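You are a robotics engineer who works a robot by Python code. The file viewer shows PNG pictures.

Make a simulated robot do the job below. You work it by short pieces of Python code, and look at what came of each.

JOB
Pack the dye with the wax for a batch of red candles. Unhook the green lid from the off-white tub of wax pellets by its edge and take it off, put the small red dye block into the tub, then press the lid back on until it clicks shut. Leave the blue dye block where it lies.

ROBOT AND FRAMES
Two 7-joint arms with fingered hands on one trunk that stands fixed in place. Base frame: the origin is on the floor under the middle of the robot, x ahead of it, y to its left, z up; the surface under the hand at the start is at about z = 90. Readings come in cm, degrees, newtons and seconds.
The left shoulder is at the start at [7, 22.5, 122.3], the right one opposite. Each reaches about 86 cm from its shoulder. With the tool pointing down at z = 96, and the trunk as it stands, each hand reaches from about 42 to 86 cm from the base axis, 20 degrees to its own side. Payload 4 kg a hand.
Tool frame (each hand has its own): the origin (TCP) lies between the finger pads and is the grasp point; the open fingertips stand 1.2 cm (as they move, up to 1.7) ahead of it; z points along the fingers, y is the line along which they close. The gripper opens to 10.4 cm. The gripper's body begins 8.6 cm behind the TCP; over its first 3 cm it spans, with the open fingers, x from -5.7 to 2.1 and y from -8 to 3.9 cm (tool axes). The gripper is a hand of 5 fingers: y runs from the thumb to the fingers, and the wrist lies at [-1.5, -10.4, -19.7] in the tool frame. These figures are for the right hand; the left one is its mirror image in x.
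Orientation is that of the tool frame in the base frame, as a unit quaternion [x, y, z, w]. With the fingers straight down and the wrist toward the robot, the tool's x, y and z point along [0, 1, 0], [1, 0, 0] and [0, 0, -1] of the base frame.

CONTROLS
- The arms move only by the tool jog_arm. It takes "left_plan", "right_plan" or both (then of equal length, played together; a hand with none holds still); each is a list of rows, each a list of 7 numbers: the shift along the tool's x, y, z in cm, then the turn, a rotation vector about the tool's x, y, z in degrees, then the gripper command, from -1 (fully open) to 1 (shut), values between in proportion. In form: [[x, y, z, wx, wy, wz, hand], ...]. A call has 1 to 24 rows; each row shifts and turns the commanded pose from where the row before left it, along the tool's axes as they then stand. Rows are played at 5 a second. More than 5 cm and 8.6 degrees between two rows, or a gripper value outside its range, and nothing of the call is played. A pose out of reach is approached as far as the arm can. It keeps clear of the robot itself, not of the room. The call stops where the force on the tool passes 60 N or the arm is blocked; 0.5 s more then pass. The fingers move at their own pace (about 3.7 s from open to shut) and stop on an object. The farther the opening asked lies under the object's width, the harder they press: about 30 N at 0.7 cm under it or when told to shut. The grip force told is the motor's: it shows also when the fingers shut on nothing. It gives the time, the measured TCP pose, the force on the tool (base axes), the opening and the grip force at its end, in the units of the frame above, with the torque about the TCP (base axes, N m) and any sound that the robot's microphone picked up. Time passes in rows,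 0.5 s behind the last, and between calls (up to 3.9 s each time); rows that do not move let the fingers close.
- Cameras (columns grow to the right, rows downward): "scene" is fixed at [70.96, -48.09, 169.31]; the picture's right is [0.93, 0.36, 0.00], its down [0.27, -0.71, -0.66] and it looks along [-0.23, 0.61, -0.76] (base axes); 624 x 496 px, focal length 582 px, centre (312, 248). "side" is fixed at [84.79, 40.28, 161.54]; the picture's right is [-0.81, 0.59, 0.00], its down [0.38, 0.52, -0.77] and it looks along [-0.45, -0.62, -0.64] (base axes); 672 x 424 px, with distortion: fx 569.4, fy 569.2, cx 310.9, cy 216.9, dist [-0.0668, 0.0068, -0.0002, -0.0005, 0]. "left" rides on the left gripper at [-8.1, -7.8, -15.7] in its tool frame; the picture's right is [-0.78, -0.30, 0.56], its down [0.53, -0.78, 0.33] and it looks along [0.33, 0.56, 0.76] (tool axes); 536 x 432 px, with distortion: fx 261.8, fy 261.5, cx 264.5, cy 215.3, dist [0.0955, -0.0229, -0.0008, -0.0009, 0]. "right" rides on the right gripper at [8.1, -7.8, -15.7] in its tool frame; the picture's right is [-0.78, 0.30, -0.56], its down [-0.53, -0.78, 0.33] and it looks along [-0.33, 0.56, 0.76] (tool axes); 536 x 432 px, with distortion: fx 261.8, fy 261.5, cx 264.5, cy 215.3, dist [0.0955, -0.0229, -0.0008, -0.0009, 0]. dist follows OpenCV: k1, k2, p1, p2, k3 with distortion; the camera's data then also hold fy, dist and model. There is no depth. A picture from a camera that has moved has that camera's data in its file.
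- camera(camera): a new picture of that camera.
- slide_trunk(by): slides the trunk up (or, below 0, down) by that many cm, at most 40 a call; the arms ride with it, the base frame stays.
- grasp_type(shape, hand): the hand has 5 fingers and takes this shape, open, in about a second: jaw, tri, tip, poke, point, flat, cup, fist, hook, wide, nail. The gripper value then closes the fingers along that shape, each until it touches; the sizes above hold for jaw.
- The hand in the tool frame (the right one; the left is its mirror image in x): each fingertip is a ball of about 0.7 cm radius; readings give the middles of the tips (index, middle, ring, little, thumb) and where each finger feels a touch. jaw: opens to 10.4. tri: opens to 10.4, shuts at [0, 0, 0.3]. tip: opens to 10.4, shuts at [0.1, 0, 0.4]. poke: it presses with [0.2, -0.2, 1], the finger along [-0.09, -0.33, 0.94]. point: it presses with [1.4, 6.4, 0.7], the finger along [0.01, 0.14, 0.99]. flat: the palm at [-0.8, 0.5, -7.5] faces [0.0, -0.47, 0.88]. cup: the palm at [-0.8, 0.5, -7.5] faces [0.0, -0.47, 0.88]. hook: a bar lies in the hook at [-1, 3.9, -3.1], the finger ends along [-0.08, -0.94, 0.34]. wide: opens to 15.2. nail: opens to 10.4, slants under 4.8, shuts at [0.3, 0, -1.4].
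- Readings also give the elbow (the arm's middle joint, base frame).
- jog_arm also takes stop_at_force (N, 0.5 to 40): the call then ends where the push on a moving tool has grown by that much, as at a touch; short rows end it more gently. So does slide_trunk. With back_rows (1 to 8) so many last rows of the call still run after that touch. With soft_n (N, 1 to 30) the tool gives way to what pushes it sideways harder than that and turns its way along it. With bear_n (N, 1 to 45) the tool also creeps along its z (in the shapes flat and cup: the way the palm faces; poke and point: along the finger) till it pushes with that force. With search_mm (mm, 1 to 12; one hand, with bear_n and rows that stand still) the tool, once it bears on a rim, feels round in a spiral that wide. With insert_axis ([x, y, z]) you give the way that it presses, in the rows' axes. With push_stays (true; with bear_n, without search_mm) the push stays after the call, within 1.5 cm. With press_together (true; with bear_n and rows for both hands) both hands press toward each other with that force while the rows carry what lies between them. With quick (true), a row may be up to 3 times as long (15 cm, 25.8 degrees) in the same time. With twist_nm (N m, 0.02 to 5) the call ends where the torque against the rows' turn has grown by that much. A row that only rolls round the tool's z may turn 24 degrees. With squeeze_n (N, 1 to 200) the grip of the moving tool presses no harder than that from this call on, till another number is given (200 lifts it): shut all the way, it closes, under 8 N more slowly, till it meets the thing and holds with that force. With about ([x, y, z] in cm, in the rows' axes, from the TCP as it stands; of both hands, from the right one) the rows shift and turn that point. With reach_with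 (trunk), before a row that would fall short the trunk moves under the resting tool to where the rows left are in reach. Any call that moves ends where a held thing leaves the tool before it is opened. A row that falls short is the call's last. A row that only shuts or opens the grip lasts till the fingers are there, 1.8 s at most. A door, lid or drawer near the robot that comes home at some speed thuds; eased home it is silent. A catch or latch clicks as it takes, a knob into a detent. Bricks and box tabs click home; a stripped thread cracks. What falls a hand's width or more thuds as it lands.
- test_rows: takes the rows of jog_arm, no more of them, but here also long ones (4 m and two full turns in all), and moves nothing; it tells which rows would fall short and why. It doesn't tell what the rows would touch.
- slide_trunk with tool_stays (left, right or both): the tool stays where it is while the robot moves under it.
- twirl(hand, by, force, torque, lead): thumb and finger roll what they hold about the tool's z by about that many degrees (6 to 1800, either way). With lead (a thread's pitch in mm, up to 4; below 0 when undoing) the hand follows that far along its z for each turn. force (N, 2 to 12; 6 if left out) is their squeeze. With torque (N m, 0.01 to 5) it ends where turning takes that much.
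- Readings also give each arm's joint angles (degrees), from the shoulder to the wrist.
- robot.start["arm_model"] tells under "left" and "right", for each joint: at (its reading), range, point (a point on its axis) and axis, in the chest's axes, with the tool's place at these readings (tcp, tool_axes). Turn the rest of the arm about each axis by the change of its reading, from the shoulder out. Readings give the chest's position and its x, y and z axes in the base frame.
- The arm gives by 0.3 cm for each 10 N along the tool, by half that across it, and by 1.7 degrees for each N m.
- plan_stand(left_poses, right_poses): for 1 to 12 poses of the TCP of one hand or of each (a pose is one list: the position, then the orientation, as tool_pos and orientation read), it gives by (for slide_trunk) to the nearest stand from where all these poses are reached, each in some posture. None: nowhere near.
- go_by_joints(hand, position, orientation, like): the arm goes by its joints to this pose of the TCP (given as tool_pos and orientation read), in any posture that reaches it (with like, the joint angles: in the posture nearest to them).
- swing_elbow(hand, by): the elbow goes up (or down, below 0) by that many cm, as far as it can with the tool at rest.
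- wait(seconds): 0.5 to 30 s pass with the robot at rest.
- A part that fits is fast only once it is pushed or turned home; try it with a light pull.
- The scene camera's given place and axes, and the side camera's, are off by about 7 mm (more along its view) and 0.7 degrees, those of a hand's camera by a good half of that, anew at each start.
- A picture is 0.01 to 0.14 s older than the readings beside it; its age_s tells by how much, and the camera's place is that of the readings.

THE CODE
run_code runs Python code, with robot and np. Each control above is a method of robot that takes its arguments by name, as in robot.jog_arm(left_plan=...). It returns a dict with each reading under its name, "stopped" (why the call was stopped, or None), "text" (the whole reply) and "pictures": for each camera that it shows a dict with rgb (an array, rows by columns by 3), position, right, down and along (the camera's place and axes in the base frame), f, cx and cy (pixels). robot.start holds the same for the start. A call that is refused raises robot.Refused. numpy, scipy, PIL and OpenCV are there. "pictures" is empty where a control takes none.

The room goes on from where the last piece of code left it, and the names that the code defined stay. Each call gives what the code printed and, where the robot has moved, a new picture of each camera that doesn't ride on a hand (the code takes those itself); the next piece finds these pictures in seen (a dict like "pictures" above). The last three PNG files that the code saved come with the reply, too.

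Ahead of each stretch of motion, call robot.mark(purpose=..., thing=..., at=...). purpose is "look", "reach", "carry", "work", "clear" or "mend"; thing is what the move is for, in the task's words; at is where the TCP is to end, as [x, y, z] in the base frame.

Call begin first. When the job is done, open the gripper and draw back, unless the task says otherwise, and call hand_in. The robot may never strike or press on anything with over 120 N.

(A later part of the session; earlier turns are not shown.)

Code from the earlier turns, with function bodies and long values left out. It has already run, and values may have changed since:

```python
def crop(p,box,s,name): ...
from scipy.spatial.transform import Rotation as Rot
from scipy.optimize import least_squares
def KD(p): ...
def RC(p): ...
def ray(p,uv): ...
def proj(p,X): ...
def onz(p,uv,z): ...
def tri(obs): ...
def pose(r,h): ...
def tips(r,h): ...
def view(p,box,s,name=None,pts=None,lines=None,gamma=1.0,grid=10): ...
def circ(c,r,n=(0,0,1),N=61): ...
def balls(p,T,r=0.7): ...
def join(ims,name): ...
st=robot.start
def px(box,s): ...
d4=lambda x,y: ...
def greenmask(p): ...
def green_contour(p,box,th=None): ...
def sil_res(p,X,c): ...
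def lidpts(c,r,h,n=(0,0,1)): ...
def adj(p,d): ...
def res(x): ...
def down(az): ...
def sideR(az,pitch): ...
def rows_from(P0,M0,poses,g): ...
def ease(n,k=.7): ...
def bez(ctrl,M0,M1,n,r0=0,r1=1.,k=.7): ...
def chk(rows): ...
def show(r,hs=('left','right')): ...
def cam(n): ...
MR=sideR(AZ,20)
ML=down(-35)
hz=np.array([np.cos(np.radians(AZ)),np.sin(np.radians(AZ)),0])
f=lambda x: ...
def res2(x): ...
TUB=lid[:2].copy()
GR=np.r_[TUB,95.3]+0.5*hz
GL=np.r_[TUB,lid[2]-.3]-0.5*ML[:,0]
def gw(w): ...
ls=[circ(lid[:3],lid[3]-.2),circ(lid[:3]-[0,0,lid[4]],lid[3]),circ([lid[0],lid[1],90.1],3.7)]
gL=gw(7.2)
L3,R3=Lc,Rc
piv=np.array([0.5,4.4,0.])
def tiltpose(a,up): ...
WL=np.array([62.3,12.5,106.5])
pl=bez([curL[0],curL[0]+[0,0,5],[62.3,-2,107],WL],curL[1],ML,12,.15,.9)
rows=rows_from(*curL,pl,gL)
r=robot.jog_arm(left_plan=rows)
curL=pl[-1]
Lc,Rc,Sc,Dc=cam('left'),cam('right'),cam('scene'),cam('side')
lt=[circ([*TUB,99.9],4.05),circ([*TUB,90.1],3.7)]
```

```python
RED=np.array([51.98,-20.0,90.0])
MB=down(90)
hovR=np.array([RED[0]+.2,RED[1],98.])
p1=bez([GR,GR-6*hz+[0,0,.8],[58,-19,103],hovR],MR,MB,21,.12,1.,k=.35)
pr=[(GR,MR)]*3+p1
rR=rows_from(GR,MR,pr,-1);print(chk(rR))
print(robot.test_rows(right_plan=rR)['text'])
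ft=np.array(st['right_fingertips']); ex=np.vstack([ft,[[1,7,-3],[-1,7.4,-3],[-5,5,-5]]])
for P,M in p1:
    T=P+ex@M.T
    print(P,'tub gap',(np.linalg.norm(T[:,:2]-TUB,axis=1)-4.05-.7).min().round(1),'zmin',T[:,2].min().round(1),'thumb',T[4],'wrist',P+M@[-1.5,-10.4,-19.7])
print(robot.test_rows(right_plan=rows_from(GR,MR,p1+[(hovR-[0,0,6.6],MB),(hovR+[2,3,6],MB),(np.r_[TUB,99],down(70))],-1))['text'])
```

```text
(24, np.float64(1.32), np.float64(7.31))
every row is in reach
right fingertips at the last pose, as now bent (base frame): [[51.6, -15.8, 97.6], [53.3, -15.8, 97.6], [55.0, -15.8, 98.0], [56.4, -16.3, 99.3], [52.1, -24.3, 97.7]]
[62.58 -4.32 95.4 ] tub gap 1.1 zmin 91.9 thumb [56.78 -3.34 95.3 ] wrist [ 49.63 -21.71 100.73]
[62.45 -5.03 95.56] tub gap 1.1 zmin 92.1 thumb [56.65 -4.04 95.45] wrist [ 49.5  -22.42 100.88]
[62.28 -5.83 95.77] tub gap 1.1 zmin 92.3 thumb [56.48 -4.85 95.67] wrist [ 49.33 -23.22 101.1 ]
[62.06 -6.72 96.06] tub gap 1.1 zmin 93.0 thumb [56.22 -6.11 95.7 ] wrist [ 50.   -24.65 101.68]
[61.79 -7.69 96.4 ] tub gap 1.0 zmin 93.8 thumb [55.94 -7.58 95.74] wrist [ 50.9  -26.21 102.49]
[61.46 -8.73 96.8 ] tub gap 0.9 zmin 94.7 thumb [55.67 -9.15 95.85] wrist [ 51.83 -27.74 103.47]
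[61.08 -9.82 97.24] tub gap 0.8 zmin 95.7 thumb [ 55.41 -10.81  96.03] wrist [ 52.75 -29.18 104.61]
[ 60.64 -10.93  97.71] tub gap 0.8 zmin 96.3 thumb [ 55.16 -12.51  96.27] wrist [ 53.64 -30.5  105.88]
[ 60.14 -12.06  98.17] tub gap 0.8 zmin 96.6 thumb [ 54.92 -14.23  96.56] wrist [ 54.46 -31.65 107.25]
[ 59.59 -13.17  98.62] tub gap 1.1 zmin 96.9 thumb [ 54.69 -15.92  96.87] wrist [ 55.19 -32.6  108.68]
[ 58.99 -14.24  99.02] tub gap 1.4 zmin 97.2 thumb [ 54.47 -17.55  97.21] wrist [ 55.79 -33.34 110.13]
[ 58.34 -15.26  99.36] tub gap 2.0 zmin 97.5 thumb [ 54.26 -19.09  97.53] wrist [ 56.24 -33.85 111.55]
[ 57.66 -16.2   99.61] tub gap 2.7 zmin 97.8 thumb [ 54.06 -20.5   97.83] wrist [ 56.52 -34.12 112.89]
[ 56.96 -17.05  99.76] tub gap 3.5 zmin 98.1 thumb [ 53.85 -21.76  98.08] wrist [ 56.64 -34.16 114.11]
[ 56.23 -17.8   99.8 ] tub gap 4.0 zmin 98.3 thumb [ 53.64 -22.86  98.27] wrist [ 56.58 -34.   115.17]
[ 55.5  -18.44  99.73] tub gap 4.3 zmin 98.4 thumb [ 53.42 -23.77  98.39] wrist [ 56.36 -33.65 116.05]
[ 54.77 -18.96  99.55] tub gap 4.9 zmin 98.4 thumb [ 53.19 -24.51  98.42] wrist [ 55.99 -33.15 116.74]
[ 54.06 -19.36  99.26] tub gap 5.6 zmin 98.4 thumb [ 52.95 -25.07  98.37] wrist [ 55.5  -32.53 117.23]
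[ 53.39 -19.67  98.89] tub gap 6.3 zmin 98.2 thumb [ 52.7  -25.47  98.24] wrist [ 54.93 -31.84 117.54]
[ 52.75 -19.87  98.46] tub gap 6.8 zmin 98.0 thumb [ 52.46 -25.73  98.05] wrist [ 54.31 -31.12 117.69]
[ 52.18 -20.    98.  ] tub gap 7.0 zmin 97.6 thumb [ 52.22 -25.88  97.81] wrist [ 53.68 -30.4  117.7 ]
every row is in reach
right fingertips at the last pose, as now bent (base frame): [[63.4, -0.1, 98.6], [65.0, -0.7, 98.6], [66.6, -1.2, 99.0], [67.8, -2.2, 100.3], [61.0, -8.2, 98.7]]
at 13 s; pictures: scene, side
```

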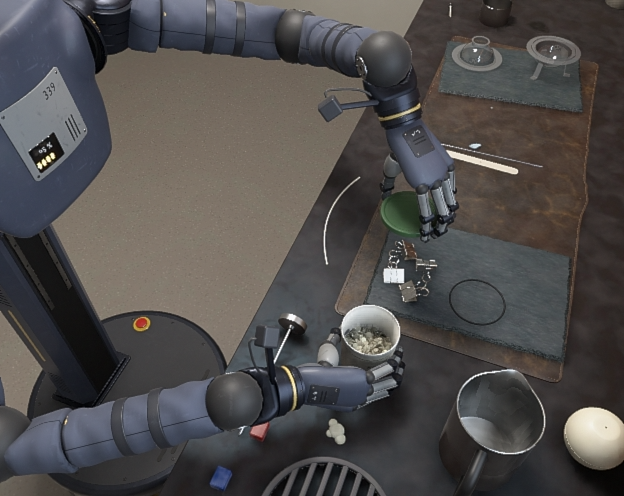

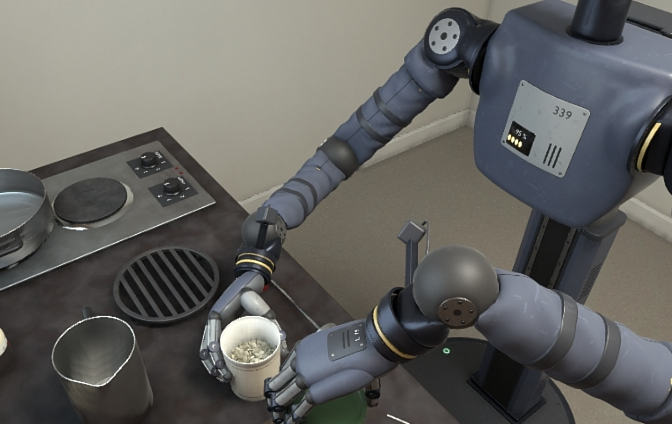

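```python
p1=bez([GR,GR-10*hz+[0,0,.8],[57,-20.5,102.5],hovR],MR,MB,21,.14,1.,k=.35)
print(min((np.linalg.norm((P+ex@M.T)[:,:2]-TUB,axis=1)-4.75).min() for P,M in p1))
rR=rows_from(GR,MR,p1,-1);print(chk(rR))
t=robot.test_rows(right_plan=rR)['text'];assert t.startswith('every'),t
robot.mark(purpose='clear',thing='off-white tub of wax pellets',at=[float(v) for v in GR])
r=robot.jog_arm(right_plan=[[0]*6+[-1]]);print(r['right_width'],r['time_s'])
assert r['right_width']>10
robot.mark(purpose='reach',thing='small red dye block',at=[float(RED[0]),float(RED[1]),91.4])
r=robot.jog_arm(right_plan=rR);show(r,['right'])
if r['stopped'] is None:
    r=robot.grasp_type(shape='tip',hand='right');show(r)
Rc,Sc,Dc=cam('right'),cam('scene'),cam('side')
def boxl(c,sx=2,sy=2.6,h=1.2):
    q=np.array([[-1,-1],[1,-1],[1,1],[-1,1],[-1,-1]])*[sx/2,sy/2]
    return [np.c_[q+c[:2],np.full(5,c[2]+z)] for z in(0,h)]
view(Rc,(0,0,536,432),2,'a.png',lines=boxl(RED)+lt+balls(Rc,tips(r,'right')),grid=50,gamma=.7);
```

```text
1.0793792932235906
(21, np.float64(1.37), np.float64(7.48))
9.85 15.2
Traceback (most recent call last):
  File "code17", line 8, in <module>
    assert r['right_width']>10
           ^^^^^^^^^^^^^^^^^^^
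AssertionError
at 15 s; pictures: scene, side
```

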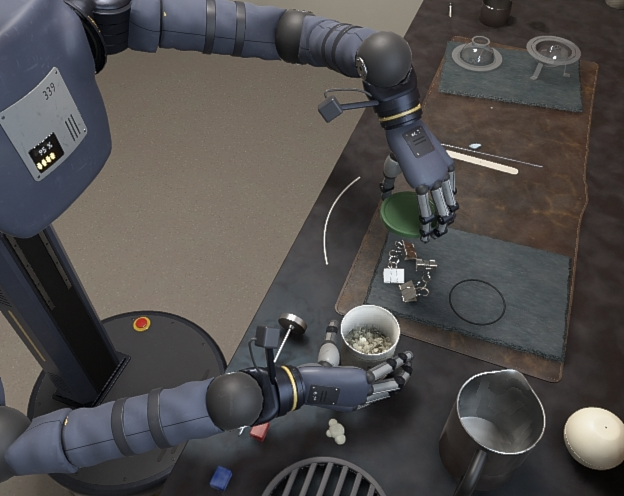

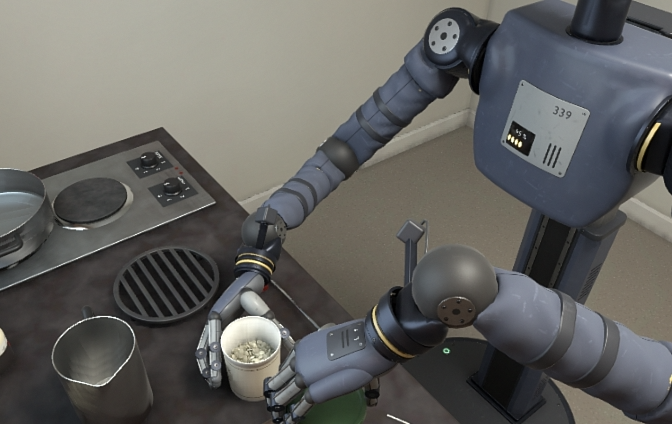

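```python
show(r,['right'])
f=np.array(r['right_fingertips']);assert f[:3,1].min()>5.1 and f[4,1]<-5.1
robot.mark(purpose='reach',thing='small red dye block',at=[float(RED[0]),float(RED[1]),91.4])
r=robot.jog_arm(right_plan=rR);show(r,['right'])
if r['stopped'] is None:
    r=robot.grasp_type(shape='tip',hand='right');show(r)
Rc,Sc,Dc=cam('right'),cam('scene'),cam('side')
def boxl(c,sx=2,sy=2.6,h=1.2):
    q=np.array([[-1,-1],[1,-1],[1,1],[-1,1],[-1,-1]])*[sx/2,sy/2]
    return [np.c_[q+c[:2],np.full(5,c[2]+z)] for z in(0,h)]
view(Rc,(0,0,536,432),2,'a.png',lines=boxl(RED)+balls(Rc,tips(r,'right')),grid=50,gamma=.7);
```

```text
t 15.2 stopped None
  right_tool_pos [62.58, -3.82, 95.33]
  right_orientation [0.617, 0.539, 0.433, -0.378]
  right_force [-0.1, -0.6, 0.4]
  right_mean force [0.08, 0.04, 0.32]
  right_torque [-0.01, -0.04, -0.02]
  right_width 9.85
  right_gripper_force 0.1
  right_shape jaw
  right_fingertips [[0.62, 5.89, 0.34], [-1.06, 5.9, 0.38], [-2.77, 6.0, -0.04], [-4.32, 5.73, -1.89], [0.05, -5.87, 0.21]]
  right_joint angles [28.2, 26.2, -33.9, 90.5, 62.3, -29.2, 51.3]
  right_elbow [22.67, -36.16, 96.36]
  right joints allow a turn about the tool's z of [150.0, -10.0]
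  chest position [-0.06, -0.02, 122.4]
t 19.8 stopped None
  right_tool_pos [52.27, -19.9, 97.98]
  right_orientation [0.001, 1.0, -0.001, 0.0]
  right_force [0.2, -0.2, -0.6]
  right_torque [-0.04, -0.05, 0.01]
  right_width 9.85
  right_gripper_force 0.1
  right_shape jaw
  right_fingertips [[0.62, 5.89, 0.34], [-1.06, 5.9, 0.38], [-2.77, 6.0, -0.04], [-4.32, 5.73, -1.89], [0.05, -5.87, 0.21]]
  right_joint angles [52.3, 43.5, -41.0, 91.3, 93.4, -88.2, -53.7]
  right_elbow [27.4, -44.4, 108.22]
  right joints allow a turn about the tool's z of [200.0, -130.0]
  chest position [-0.06, -0.01, 122.38]
t 20.7 stopped None
  left_tool_pos [62.3, 12.62, 106.53]
  left_orientation [0.886, 0.463, -0.002, 0.0]
  left_force [-0.3, 0.5, -0.1]
  left_torque [-0.02, 0.01, 0.0]
  left_width 8.55
  left_gripper_force 21.7
  left_shape jaw
  left_fingertips [[-0.63, 4.84, 0.44], [1.11, 5.1, 0.37], [2.72, 4.78, 0.01], [4.18, 4.71, -1.36], [0.05, -4.81, 0.45]]
  left_touch [[-0.5, 4.52, 0.19], [0.97, 4.68, 0.38], [2.41, 4.31, 0.01], None, [0.07, -4.22, 0.16]]
  left_joint angles [71.2, 34.3, -54.8, 90.7, 65.5, -77.5, 12.5]
  left_elbow [34.09, 39.91, 114.39]
  right_tool_pos [52.3, -19.89, 98.0]
  right_orientation [0.002, 1.0, 0.001, 0.0]
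  right_force [-0.3, -0.2, 0.5]
  right_torque [0.0, -0.02, 0.02]
  right_width 9.64
  right_gripper_force 0.0
  right_shape tip
  right_fingertips [[0.08, 5.73, 0.32], [-0.87, -0.19, -4.55], [-2.52, -0.68, -5.37], [-3.7, -0.92, -5.6], [0.05, -5.87, 0.21]]
  right_joint angles [52.3, 43.5, -40.9, 91.2, 93.4, -88.2, -53.6]
  right_elbow [27.4, -44.4, 108.22]
  chest position [-0.06, -0.03, 122.38]
at 21 s; pictures: scene, side, a.png
```

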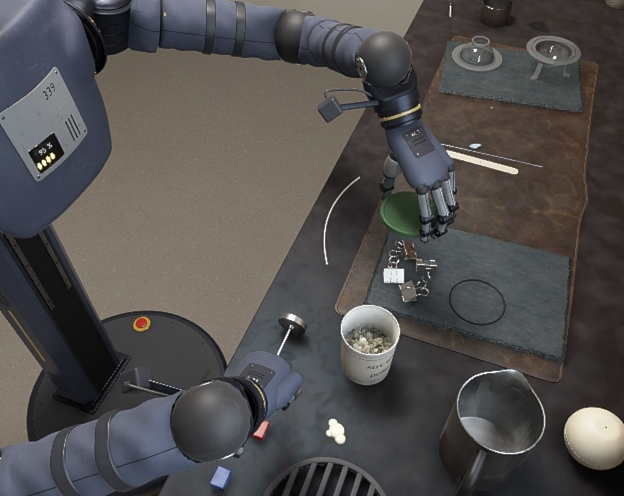

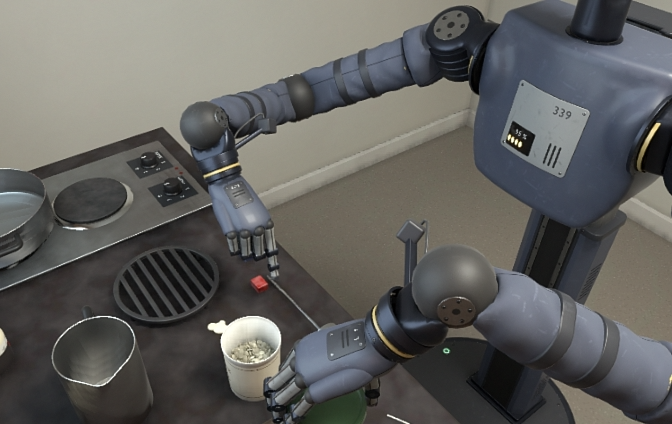

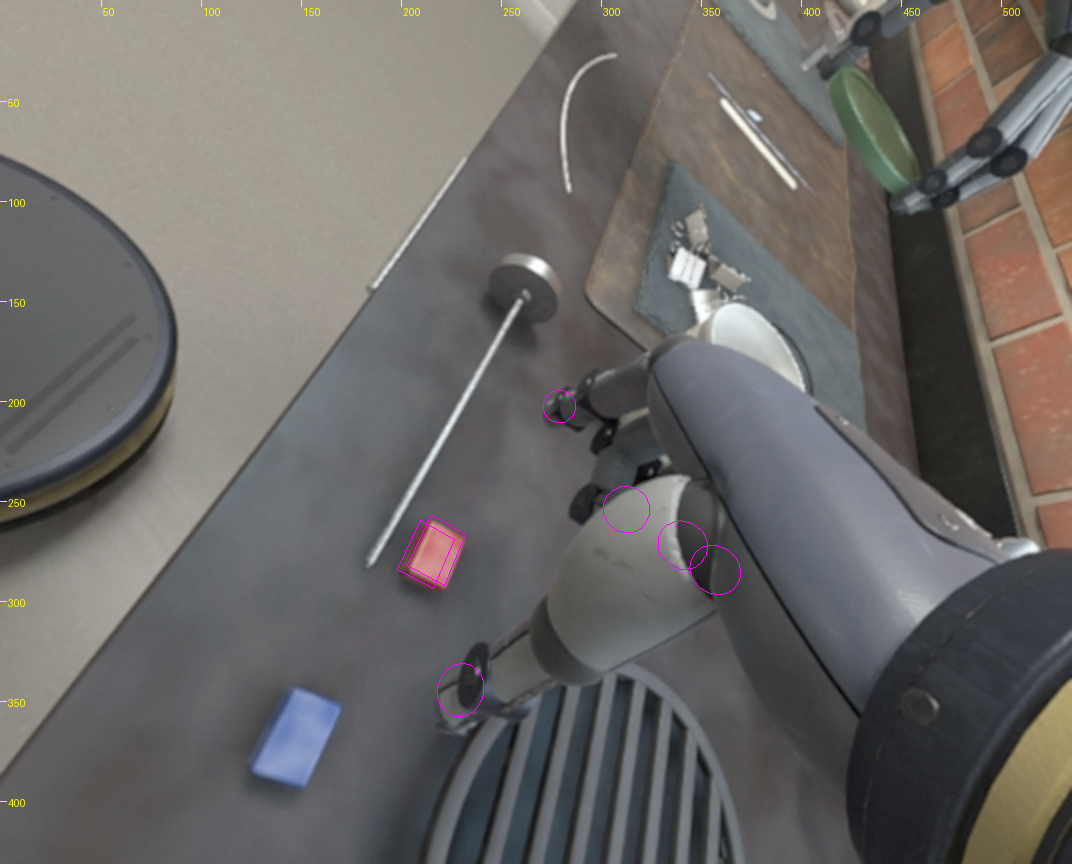

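```python
GB=np.array([RED[0]+.02,RED[1]-.05,91.85])
pr=bez([hovR,GB],MB,MB,10)
r=robot.jog_arm(right_plan=rows_from(hovR,MB,pr,gw(4.4)));show(r,['right'])
print(tips(r,'right'))
Rc,Dc=cam('right'),cam('side')
join([view(Rc,(170,190,330,350),5,lines=boxl(RED)+balls(Rc,tips(r,'right')),gamma=.7),view(Dc,(225,245,305,325),10,lines=boxl(RED),gamma=.7)],'a.png')
```

```text
t 25.4 stopped None
  right_tool_pos [52.1, -20.13, 91.81]
  right_orientation [0.002, 1.0, 0.0, -0.001]
  right_force [0.5, 0.3, 1.0]
  right_torque [-0.02, -0.03, 0.0]
  right_width 4.24
  right_gripper_force 0.1
  right_shape tip
  right_fingertips [[0.03, 2.92, 0.49], [-0.82, -0.25, -4.73], [-2.5, -0.74, -5.51], [-3.73, -0.81, -6.24], [0.03, -2.92, 0.25]]
  right_joint angles [46.3, 42.9, -42.2, 88.9, 90.5, -83.0, -59.0]
  right_elbow [26.24, -43.96, 105.82]
  right joints allow a turn about the tool's z of [130.0, -130.0]
  chest position [-0.05, -0.03, 122.38]
[[ 52.08 -17.21  91.32]
 [ 52.93 -20.38  96.54]
 [ 54.61 -20.88  97.31]
 [ 55.84 -20.95  98.04]
 [ 52.06 -23.05  91.56]]
at 25 s; pictures: scene, side, a.png
```

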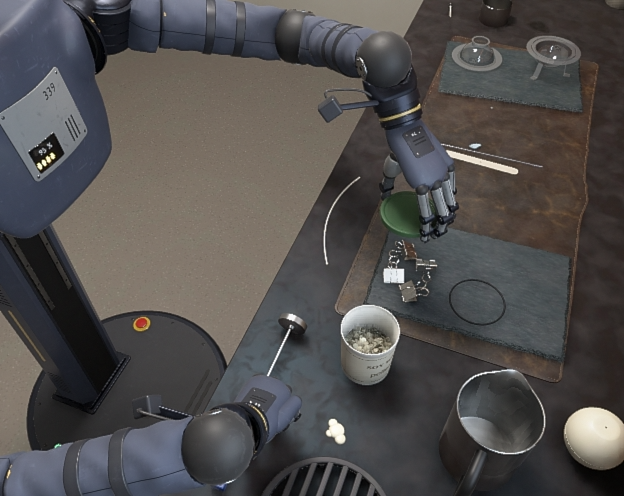

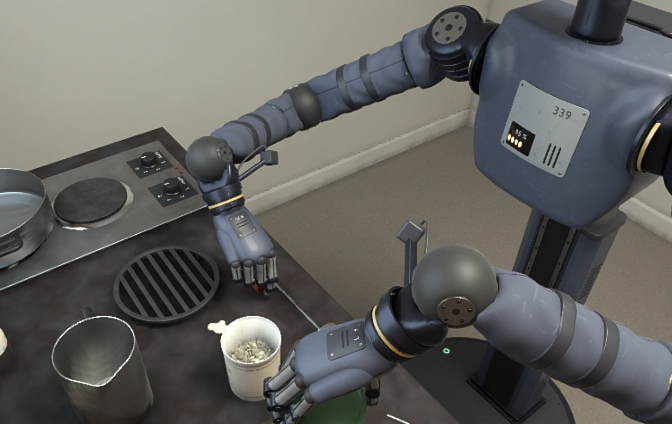

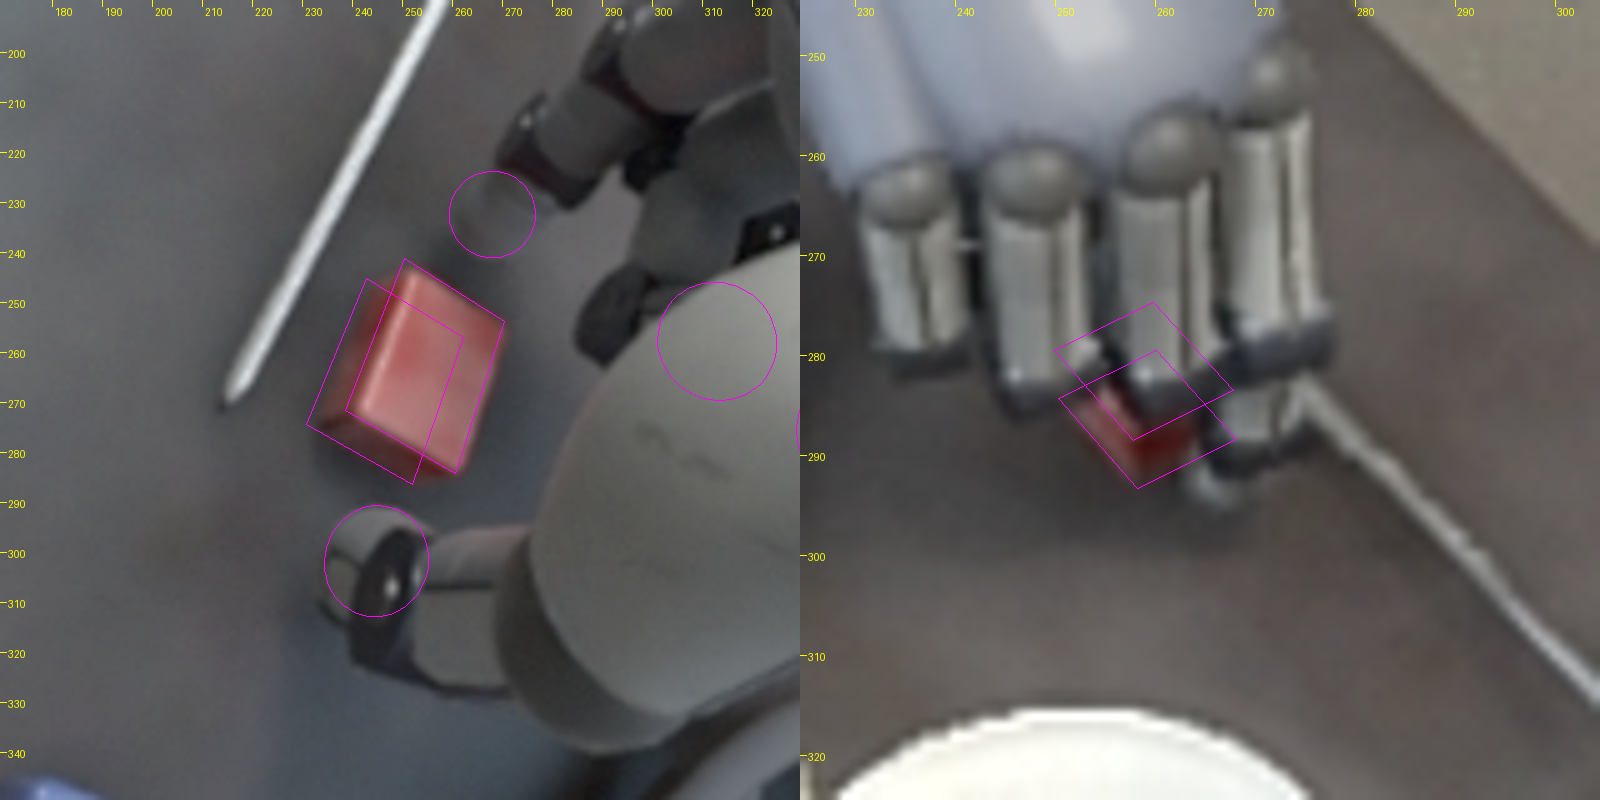

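```python
GB2=GB-[0,0,.65]
r=robot.jog_arm(right_plan=rows_from(GB,MB,bez([GB,GB2],MB,MB,3),gw(4.4)),stop_at_force=3);show(r,['right'])
r=robot.jog_arm(right_plan=[[0]*6+[gw(1.2)]],squeeze_n=8);show(r,['right'])
print(tips(r,'right'))
Rc,Dc=cam('right'),cam('side')
join([view(Rc,(170,190,330,350),5,lines=boxl(RED)+balls(Rc,tips(r,'right')),gamma=.7),view(Dc,(225,245,305,325),10,lines=boxl(RED),gamma=.7)],'a.png')
```

```text
t 26.4 stopped None
  right_tool_pos [51.83, -20.01, 91.25]
  right_orientation [0.001, 1.0, 0.001, 0.0]
  right_force [0.8, -1.1, 0.7]
  right_torque [0.02, -0.01, -0.04]
  right_width 4.24
  right_gripper_force 0.1
  right_shape tip
  right_fingertips [[0.03, 2.92, 0.49], [-0.82, -0.25, -4.73], [-2.5, -0.74, -5.51], [-3.73, -0.81, -6.24], [0.03, -2.92, 0.25]]
  right_touch [[0.27, 3.11, 1.18], None, None, None, None]
  right_joint angles [45.6, 43.0, -42.2, 89.1, 90.2, -82.4, -59.3]
  right_elbow [25.68, -44.06, 105.87]
  right joints allow a turn about the tool's z of [130.0, -130.0]
  chest position [-0.06, -0.02, 122.38]
t 27.7 stopped None
  right_tool_pos [52.0, -20.07, 91.36]
  right_orientation [0.001, 1.0, 0.001, -0.001]
  right_force [1.0, -0.1, 1.7]
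  right_mean force [0.29, 0.37, 1.69]
  right_torque [0.07, 0.01, 0.01]
  right_width 2.21
  right_gripper_force 7.7
  right_shape tip
  right_fingertips [[0.14, 1.55, 0.44], [-0.97, -0.33, -5.2], [-2.54, -0.71, -6.02], [-3.59, -0.75, -6.61], [0.06, -2.04, 0.32]]
  right_touch [[0.16, 1.27, 0.52], None, None, None, [-0.08, -1.33, 0.34]]
  right_joint angles [45.6, 43.0, -42.2, 88.9, 90.3, -82.5, -59.5]
  right_elbow [25.68, -44.06, 105.87]
  right joints allow a turn about the tool's z of [130.0, -130.0]
  chest position [-0.07, -0.02, 122.38]
[[ 51.86 -18.52  90.92]
 [ 52.98 -20.41  96.56]
 [ 54.55 -20.8   97.37]
 [ 55.6  -20.84  97.96]
 [ 51.94 -22.11  91.04]]
at 28 s; pictures: scene, side, a.png
```

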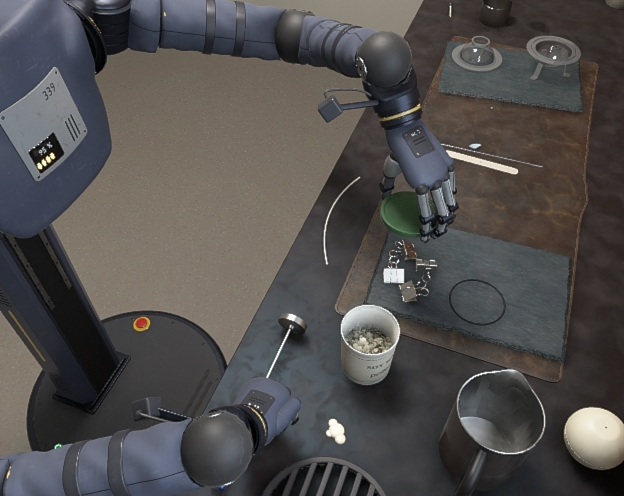

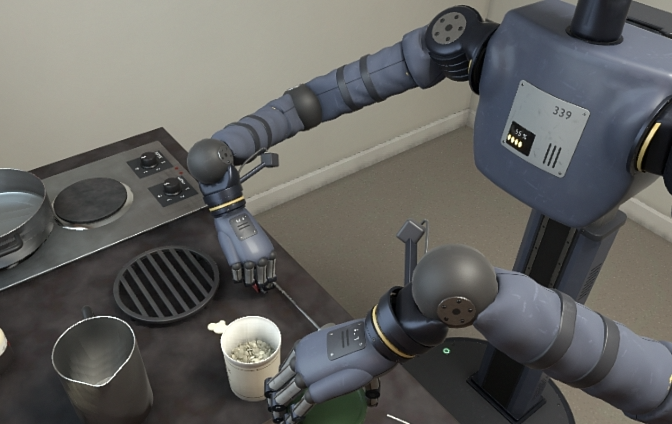

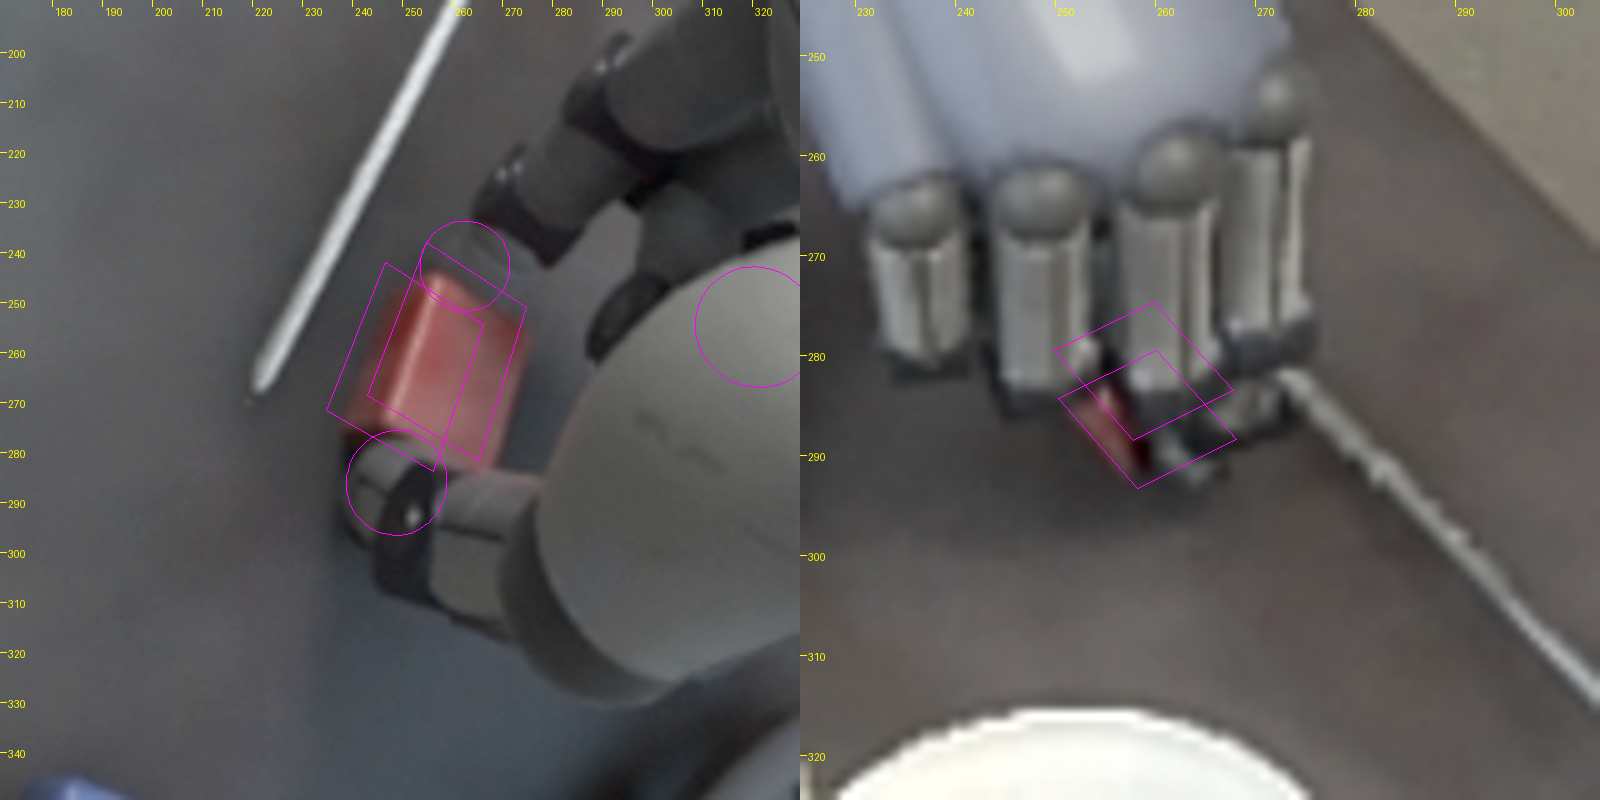

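```python
P,M=pose(r,'right')
def ontool(p,uv,P,M,x):
    o=M.T@(p['position']-P);d=M.T@ray(p,uv);return o+d*(x-o[0])/d[0]
print('thumb IP',ontool(Rc,(252,292),P,M,.9),'idx DIP',ontool(Rc,(271,223),P,M,.85),'idx PIP',ontool(Rc,(289,203),P,M,1.1))
Sc,Dc=cam('scene'),cam('side')
from scipy.ndimage import map_coordinates
def rim_edges(p,c,r0,angs,w=.6):
    g=p['rgb'].astype(float).mean(2);out=[]
    for a in angs:
        rs=np.linspace(r0-w,r0+w,49);X=np.c_[c[0]+rs*np.cos(a),c[1]+rs*np.sin(a),np.full(49,c[2])];uv=proj(p,X)
        v=map_coordinates(g,[uv[:,1],uv[:,0]],order=3);d=np.gradient(v);out.append(uv[np.argmin(d)])
    return np.array(out)
c0=np.array([62.5,-4.4,99.9])
def far(p,c,span=80,n=25):
    d=c-p['position'];a=np.arctan2(d[1],d[0]);return a+np.radians(np.linspace(-span,span,n))
def fit_rim(Sc,Dc):
    eS=rim_edges(Sc,c0,4.05,far(Sc,c0,100));eD=rim_edges(Dc,c0,4.05,far(Dc,c0,85))
    f=lambda x:np.r_[sil_res(Sc,circ(x[:3],x[3],N=121),eS),sil_res(Dc,circ(x[:3],x[3],N=121),eD)]
    s=least_squares(f,np.r_[c0,4.05],loss='soft_l1',f_scale=.3);print(s.x,np.std(s.fun));return s.x
rim=fit_rim(Sc,Dc)
lt=[circ(rim[:3],rim[3]),circ([*rim[:2],90.05],3.7),circ([*rim[:2],94.6],3.7)]
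join([view(Sc,(320,280,420,395),7,lines=lt,gamma=.9),view(Dc,(195,300,295,410),7,lines=lt,gamma=.9)],'a.png')
```

```text
thumb IP [ 0.9  -3.16 -2.05] idx DIP [ 0.85  2.36 -1.25] idx PIP [ 1.1   3.12 -3.35]
[62.51 -4.3  99.58  4.14] 0.4343423894166222
at 28 s; pictures: a.png
```

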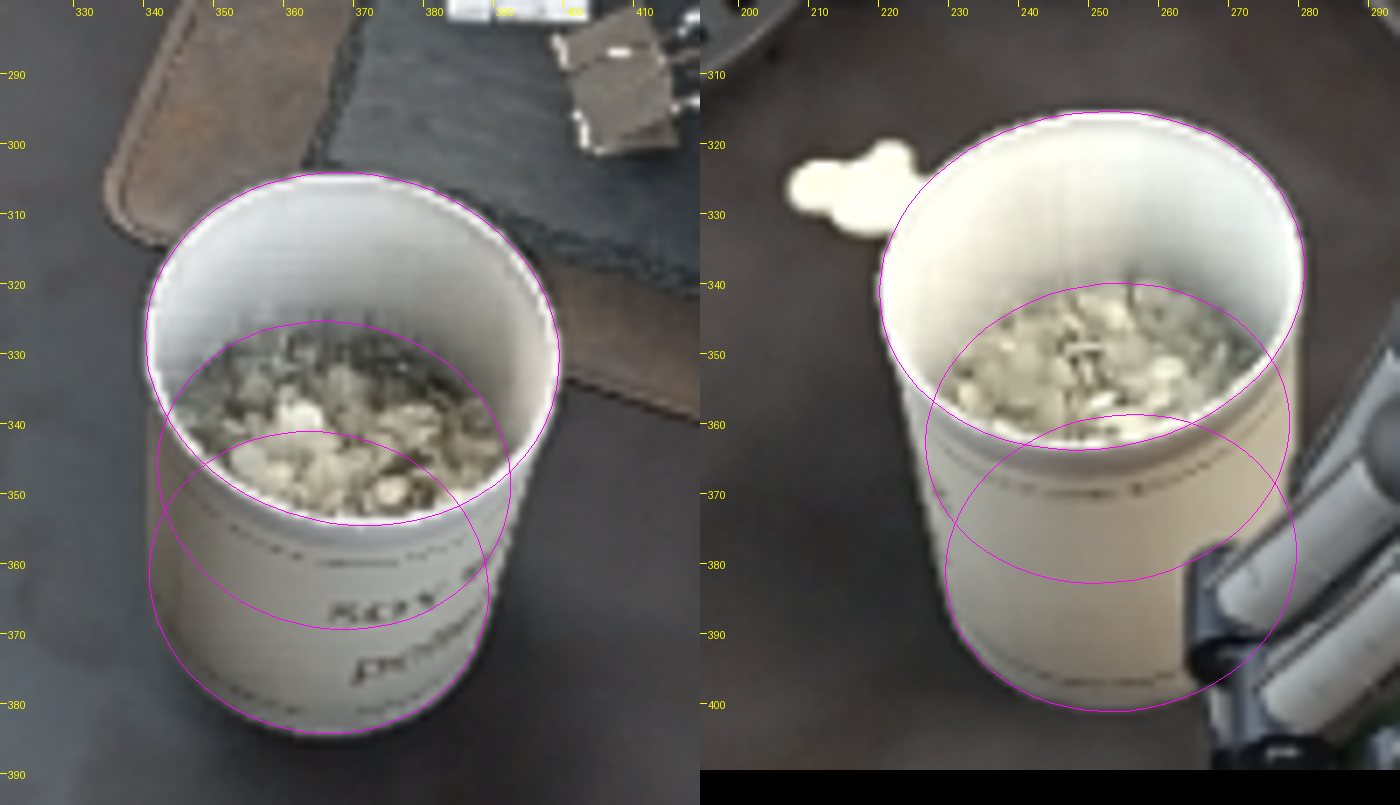

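```python
TUB2=rim[:2].copy()
DR=np.r_[TUB2+[0,.15],99.4]
pr=bez([GB2,GB2+[0,0,13],[54,-17,108],DR+[0,0,9],DR+[0,0,4.5],DR],MB,MB,18)
print(np.array([np.r_[p,np.linalg.norm(p[:2]-TUB2)] for p,_ in pr]))
rR=rows_from(GB2,MB,pr,gw(1.2));print(chk(rR))
t=robot.test_rows(right_plan=rR)['text'];assert t.startswith('every'),t
assert all(p[2]>102.7 for p,_ in pr if .8<np.linalg.norm(p[:2]-TUB2)<9.5)
robot.mark(purpose='carry',thing='small red dye block',at=[float(v) for v in DR])
r=robot.jog_arm(right_plan=rR);show(r,['right'])
Rc,Dc,Lc=cam('right'),cam('side'),cam('left')
join([view(Rc,(170,180,340,350),5,lines=lt[:1],gamma=.8),view(Dc,(195,280,305,410),6,lines=lt[:1],gamma=.8)],'a.png')
```

```text
[[ 52.01 -20.03  92.64  18.92]
 [ 52.07 -19.94  94.64  18.81]
 [ 52.25 -19.68  96.92  18.49]
 [ 52.6  -19.14  99.26  17.86]
 [ 53.19 -18.25 101.44  16.78]
 [ 54.05 -16.94 103.3   15.21]
 [ 55.18 -15.23 104.72  13.17]
 [ 56.49 -13.25 105.66  10.79]
 [ 57.88 -11.15 106.1    8.27]
 [ 59.22  -9.13 106.06   5.85]
 [ 60.38  -7.38 105.6    3.75]
 [ 61.28  -6.01 104.82   2.12]
 [ 61.9   -5.08 103.82   1.  ]
 [ 62.26  -4.53 102.72   0.34]
 [ 62.44  -4.26 101.64   0.08]
 [ 62.5   -4.17 100.68   0.13]
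 [ 62.51  -4.15  99.91   0.15]
 [ 62.51  -4.15  99.4    0.15]]
(18, np.float64(2.56), np.float64(0.0))
t 31.8 stopped None
  right_tool_pos [62.68, -4.32, 99.36]
  right_orientation [0.001, 1.0, 0.001, -0.001]
  right_force [0.8, -0.3, -0.8]
  right_torque [0.01, -0.01, 0.0]
  right_width 2.17
  right_gripper_force 7.9
  right_shape tip
  right_fingertips [[0.04, 1.69, 0.36], [-0.89, -0.2, -5.84], [-2.57, -0.43, -6.44], [-3.7, -0.68, -7.05], [0.14, -1.86, 0.3]]
  right_touch [[0.05, 1.19, 0.42], None, None, None, [0.09, -1.47, 0.29]]
  right_joint angles [68.6, 14.3, -49.7, 59.0, 84.0, -85.1, -55.0]
  right_elbow [37.56, -29.24, 111.69]
  right joints allow a turn about the tool's z of [190.0, -30.0]
  chest position [-0.05, -0.02, 122.36]
at 32 s; pictures: scene, side, a.png
```

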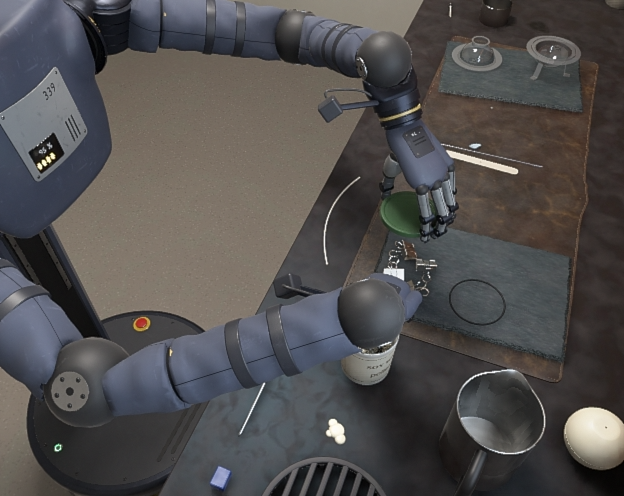

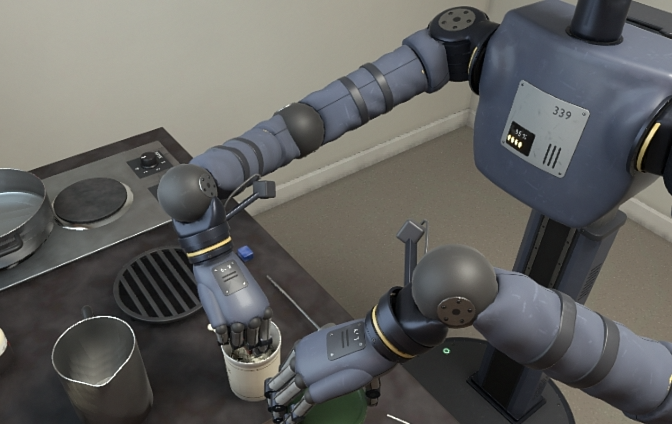

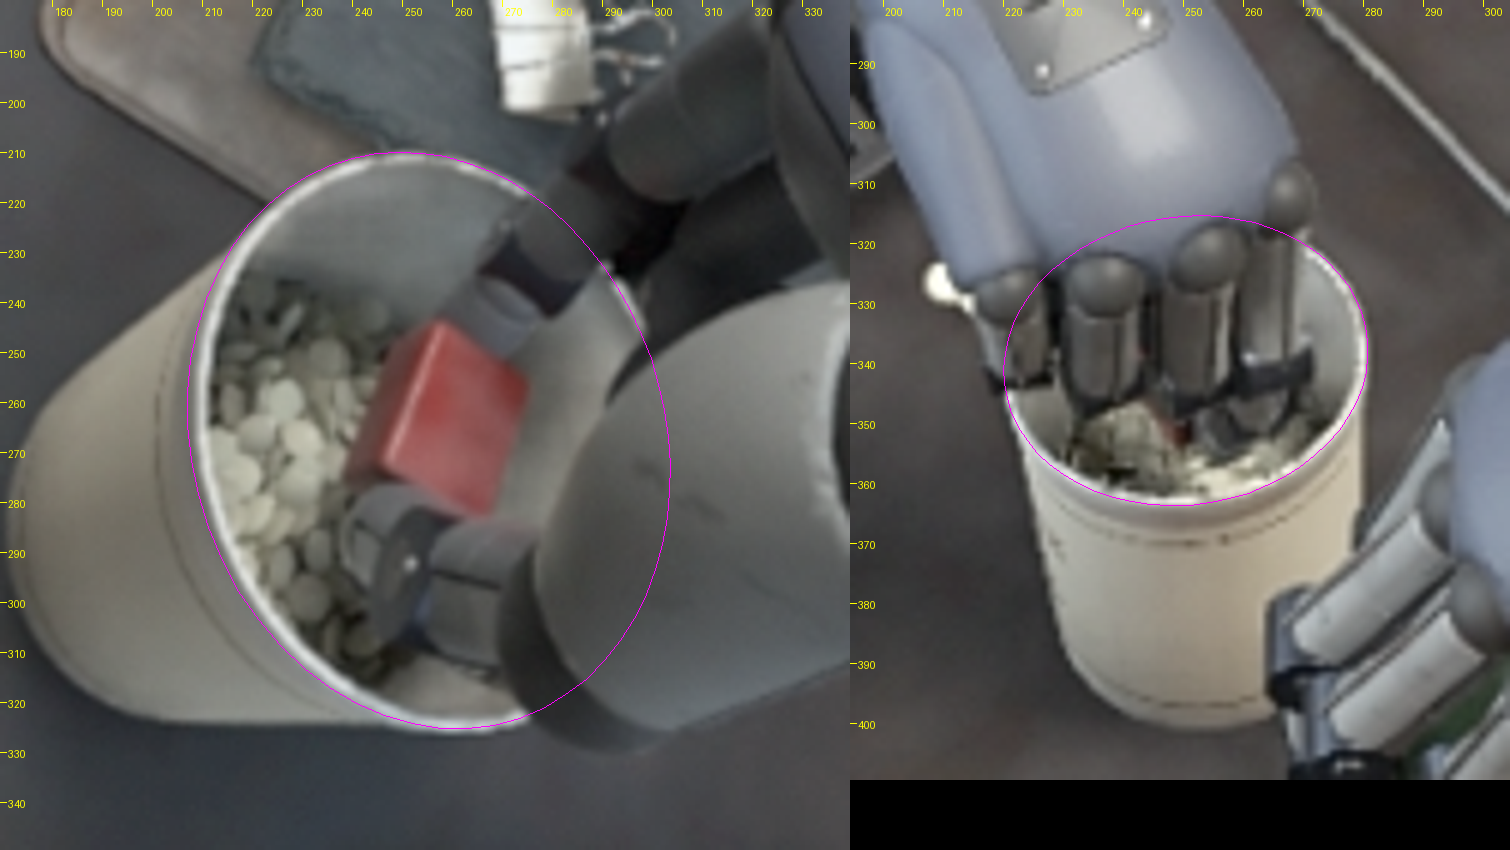

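```python
AW=np.array([60.,-24,107])
robot.mark(purpose='clear',thing='small red dye block',at=[float(v) for v in AW])
r=robot.jog_arm(right_plan=[[0]*6+[gw(3.4)]]);show(r,['right'])
Rc=cam('right');im1=view(Rc,(170,180,340,350),5,lines=lt[:1],gamma=.8)
if not any(r.get('right_touch') or []):
    pr=bez([DR,DR+[0,0,7],[62,-8,108],AW],MB,MB,12)
    rR=rows_from(DR,MB,pr,[gw(3.4)]*3+[-1]*9);print(chk(rR),np.array([p for p,_ in pr])[:5])
    r=robot.jog_arm(right_plan=rR);show(r)
Rc,Sc,Dc,Lc=cam('right'),cam('scene'),cam('side'),cam('left')
rim=fit_rim(Sc,Dc)
join([im1,view(Sc,(320,280,420,395),7,lines=lt[:1],gamma=.9)],'a.png')
join([view(L3,(200,180,370,385),5,gamma=.6),view(Lc,(200,180,370,385),5,gamma=.6)],'b.png')
view(Rc,(0,0,536,432),2,'c.png',lines=lt[:1],grid=50,gamma=.7);
```

```text
t 33.3 stopped None
  right_tool_pos [62.7, -4.3, 99.35]
  right_orientation [0.001, 1.0, 0.001, 0.0]
  right_force [0.2, -0.1, -0.3]
  right_mean force [0.09, -0.11, -0.04]
  right_torque [-0.03, -0.02, -0.04]
  right_width 3.26
  right_gripper_force 0.1
  right_shape tip
  right_fingertips [[0.01, 2.31, 0.37], [-0.85, -0.37, -4.78], [-2.44, -0.7, -5.62], [-3.68, -0.92, -6.43], [0.0, -2.42, 0.27]]
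  right_joint angles [68.6, 14.3, -49.7, 58.9, 84.0, -85.1, -55.0]
  right_elbow [37.56, -29.24, 111.69]
  right joints allow a turn about the tool's z of [190.0, -30.0]
  chest position [-0.05, -0.02, 122.36]
(12, np.float64(3.17), np.float64(0.0)) [[ 62.51  -4.16 100.19]
 [ 62.5   -4.28 101.37]
 [ 62.45  -4.59 102.74]
 [ 62.37  -5.25 104.09]
 [ 62.22  -6.38 105.28]]
t 36.4 stopped None
  left_tool_pos [62.3, 12.61, 106.53]
  left_orientation [0.886, 0.463, -0.002, 0.0]
  left_force [0.8, -0.6, -0.2]
  left_torque [0.0, 0.04, -0.02]
  left_width 8.57
  left_gripper_force 22.0
  left_shape jaw
  left_fingertips [[-0.62, 4.82, 0.34], [1.08, 5.07, 0.48], [2.65, 4.6, 0.06], [4.18, 4.71, -1.36], [-0.02, -4.83, 0.35]]
  left_touch [[-0.56, 4.4, 0.2], [1.05, 4.47, 0.5], [2.34, 4.2, 0.02], None, [0.03, -4.43, 0.11]]
  left_joint angles [71.2, 34.3, -54.8, 90.7, 65.5, -77.5, 12.5]
  left_elbow [34.09, 39.91, 114.39]
  right_tool_pos [59.97, -24.25, 106.97]
  right_orientation [0.002, 1.0, 0.001, 0.0]
  right_force [-0.9, 0.2, -0.7]
  right_torque [0.02, 0.02, -0.03]
  right_width 9.91
  right_gripper_force 0.0
  right_shape tip
  right_fingertips [[0.03, 5.8, 0.29], [-0.88, -0.39, -4.68], [-2.46, -0.65, -5.52], [-3.55, -0.88, -6.21], [0.04, -5.97, 0.06]]
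  right_joint angles [70.7, 35.9, -41.0, 65.6, 93.9, -100.9, -62.7]
  right_elbow [33.31, -40.96, 114.44]
  right joints allow a turn about the tool's z of [240.0, -40.0]
  chest position [-0.05, -0.04, 122.36]
[62.51 -4.3  99.6   4.14] 0.4463034287363577
at 36 s; pictures: scene, side, a.png, b.png, c.png
```

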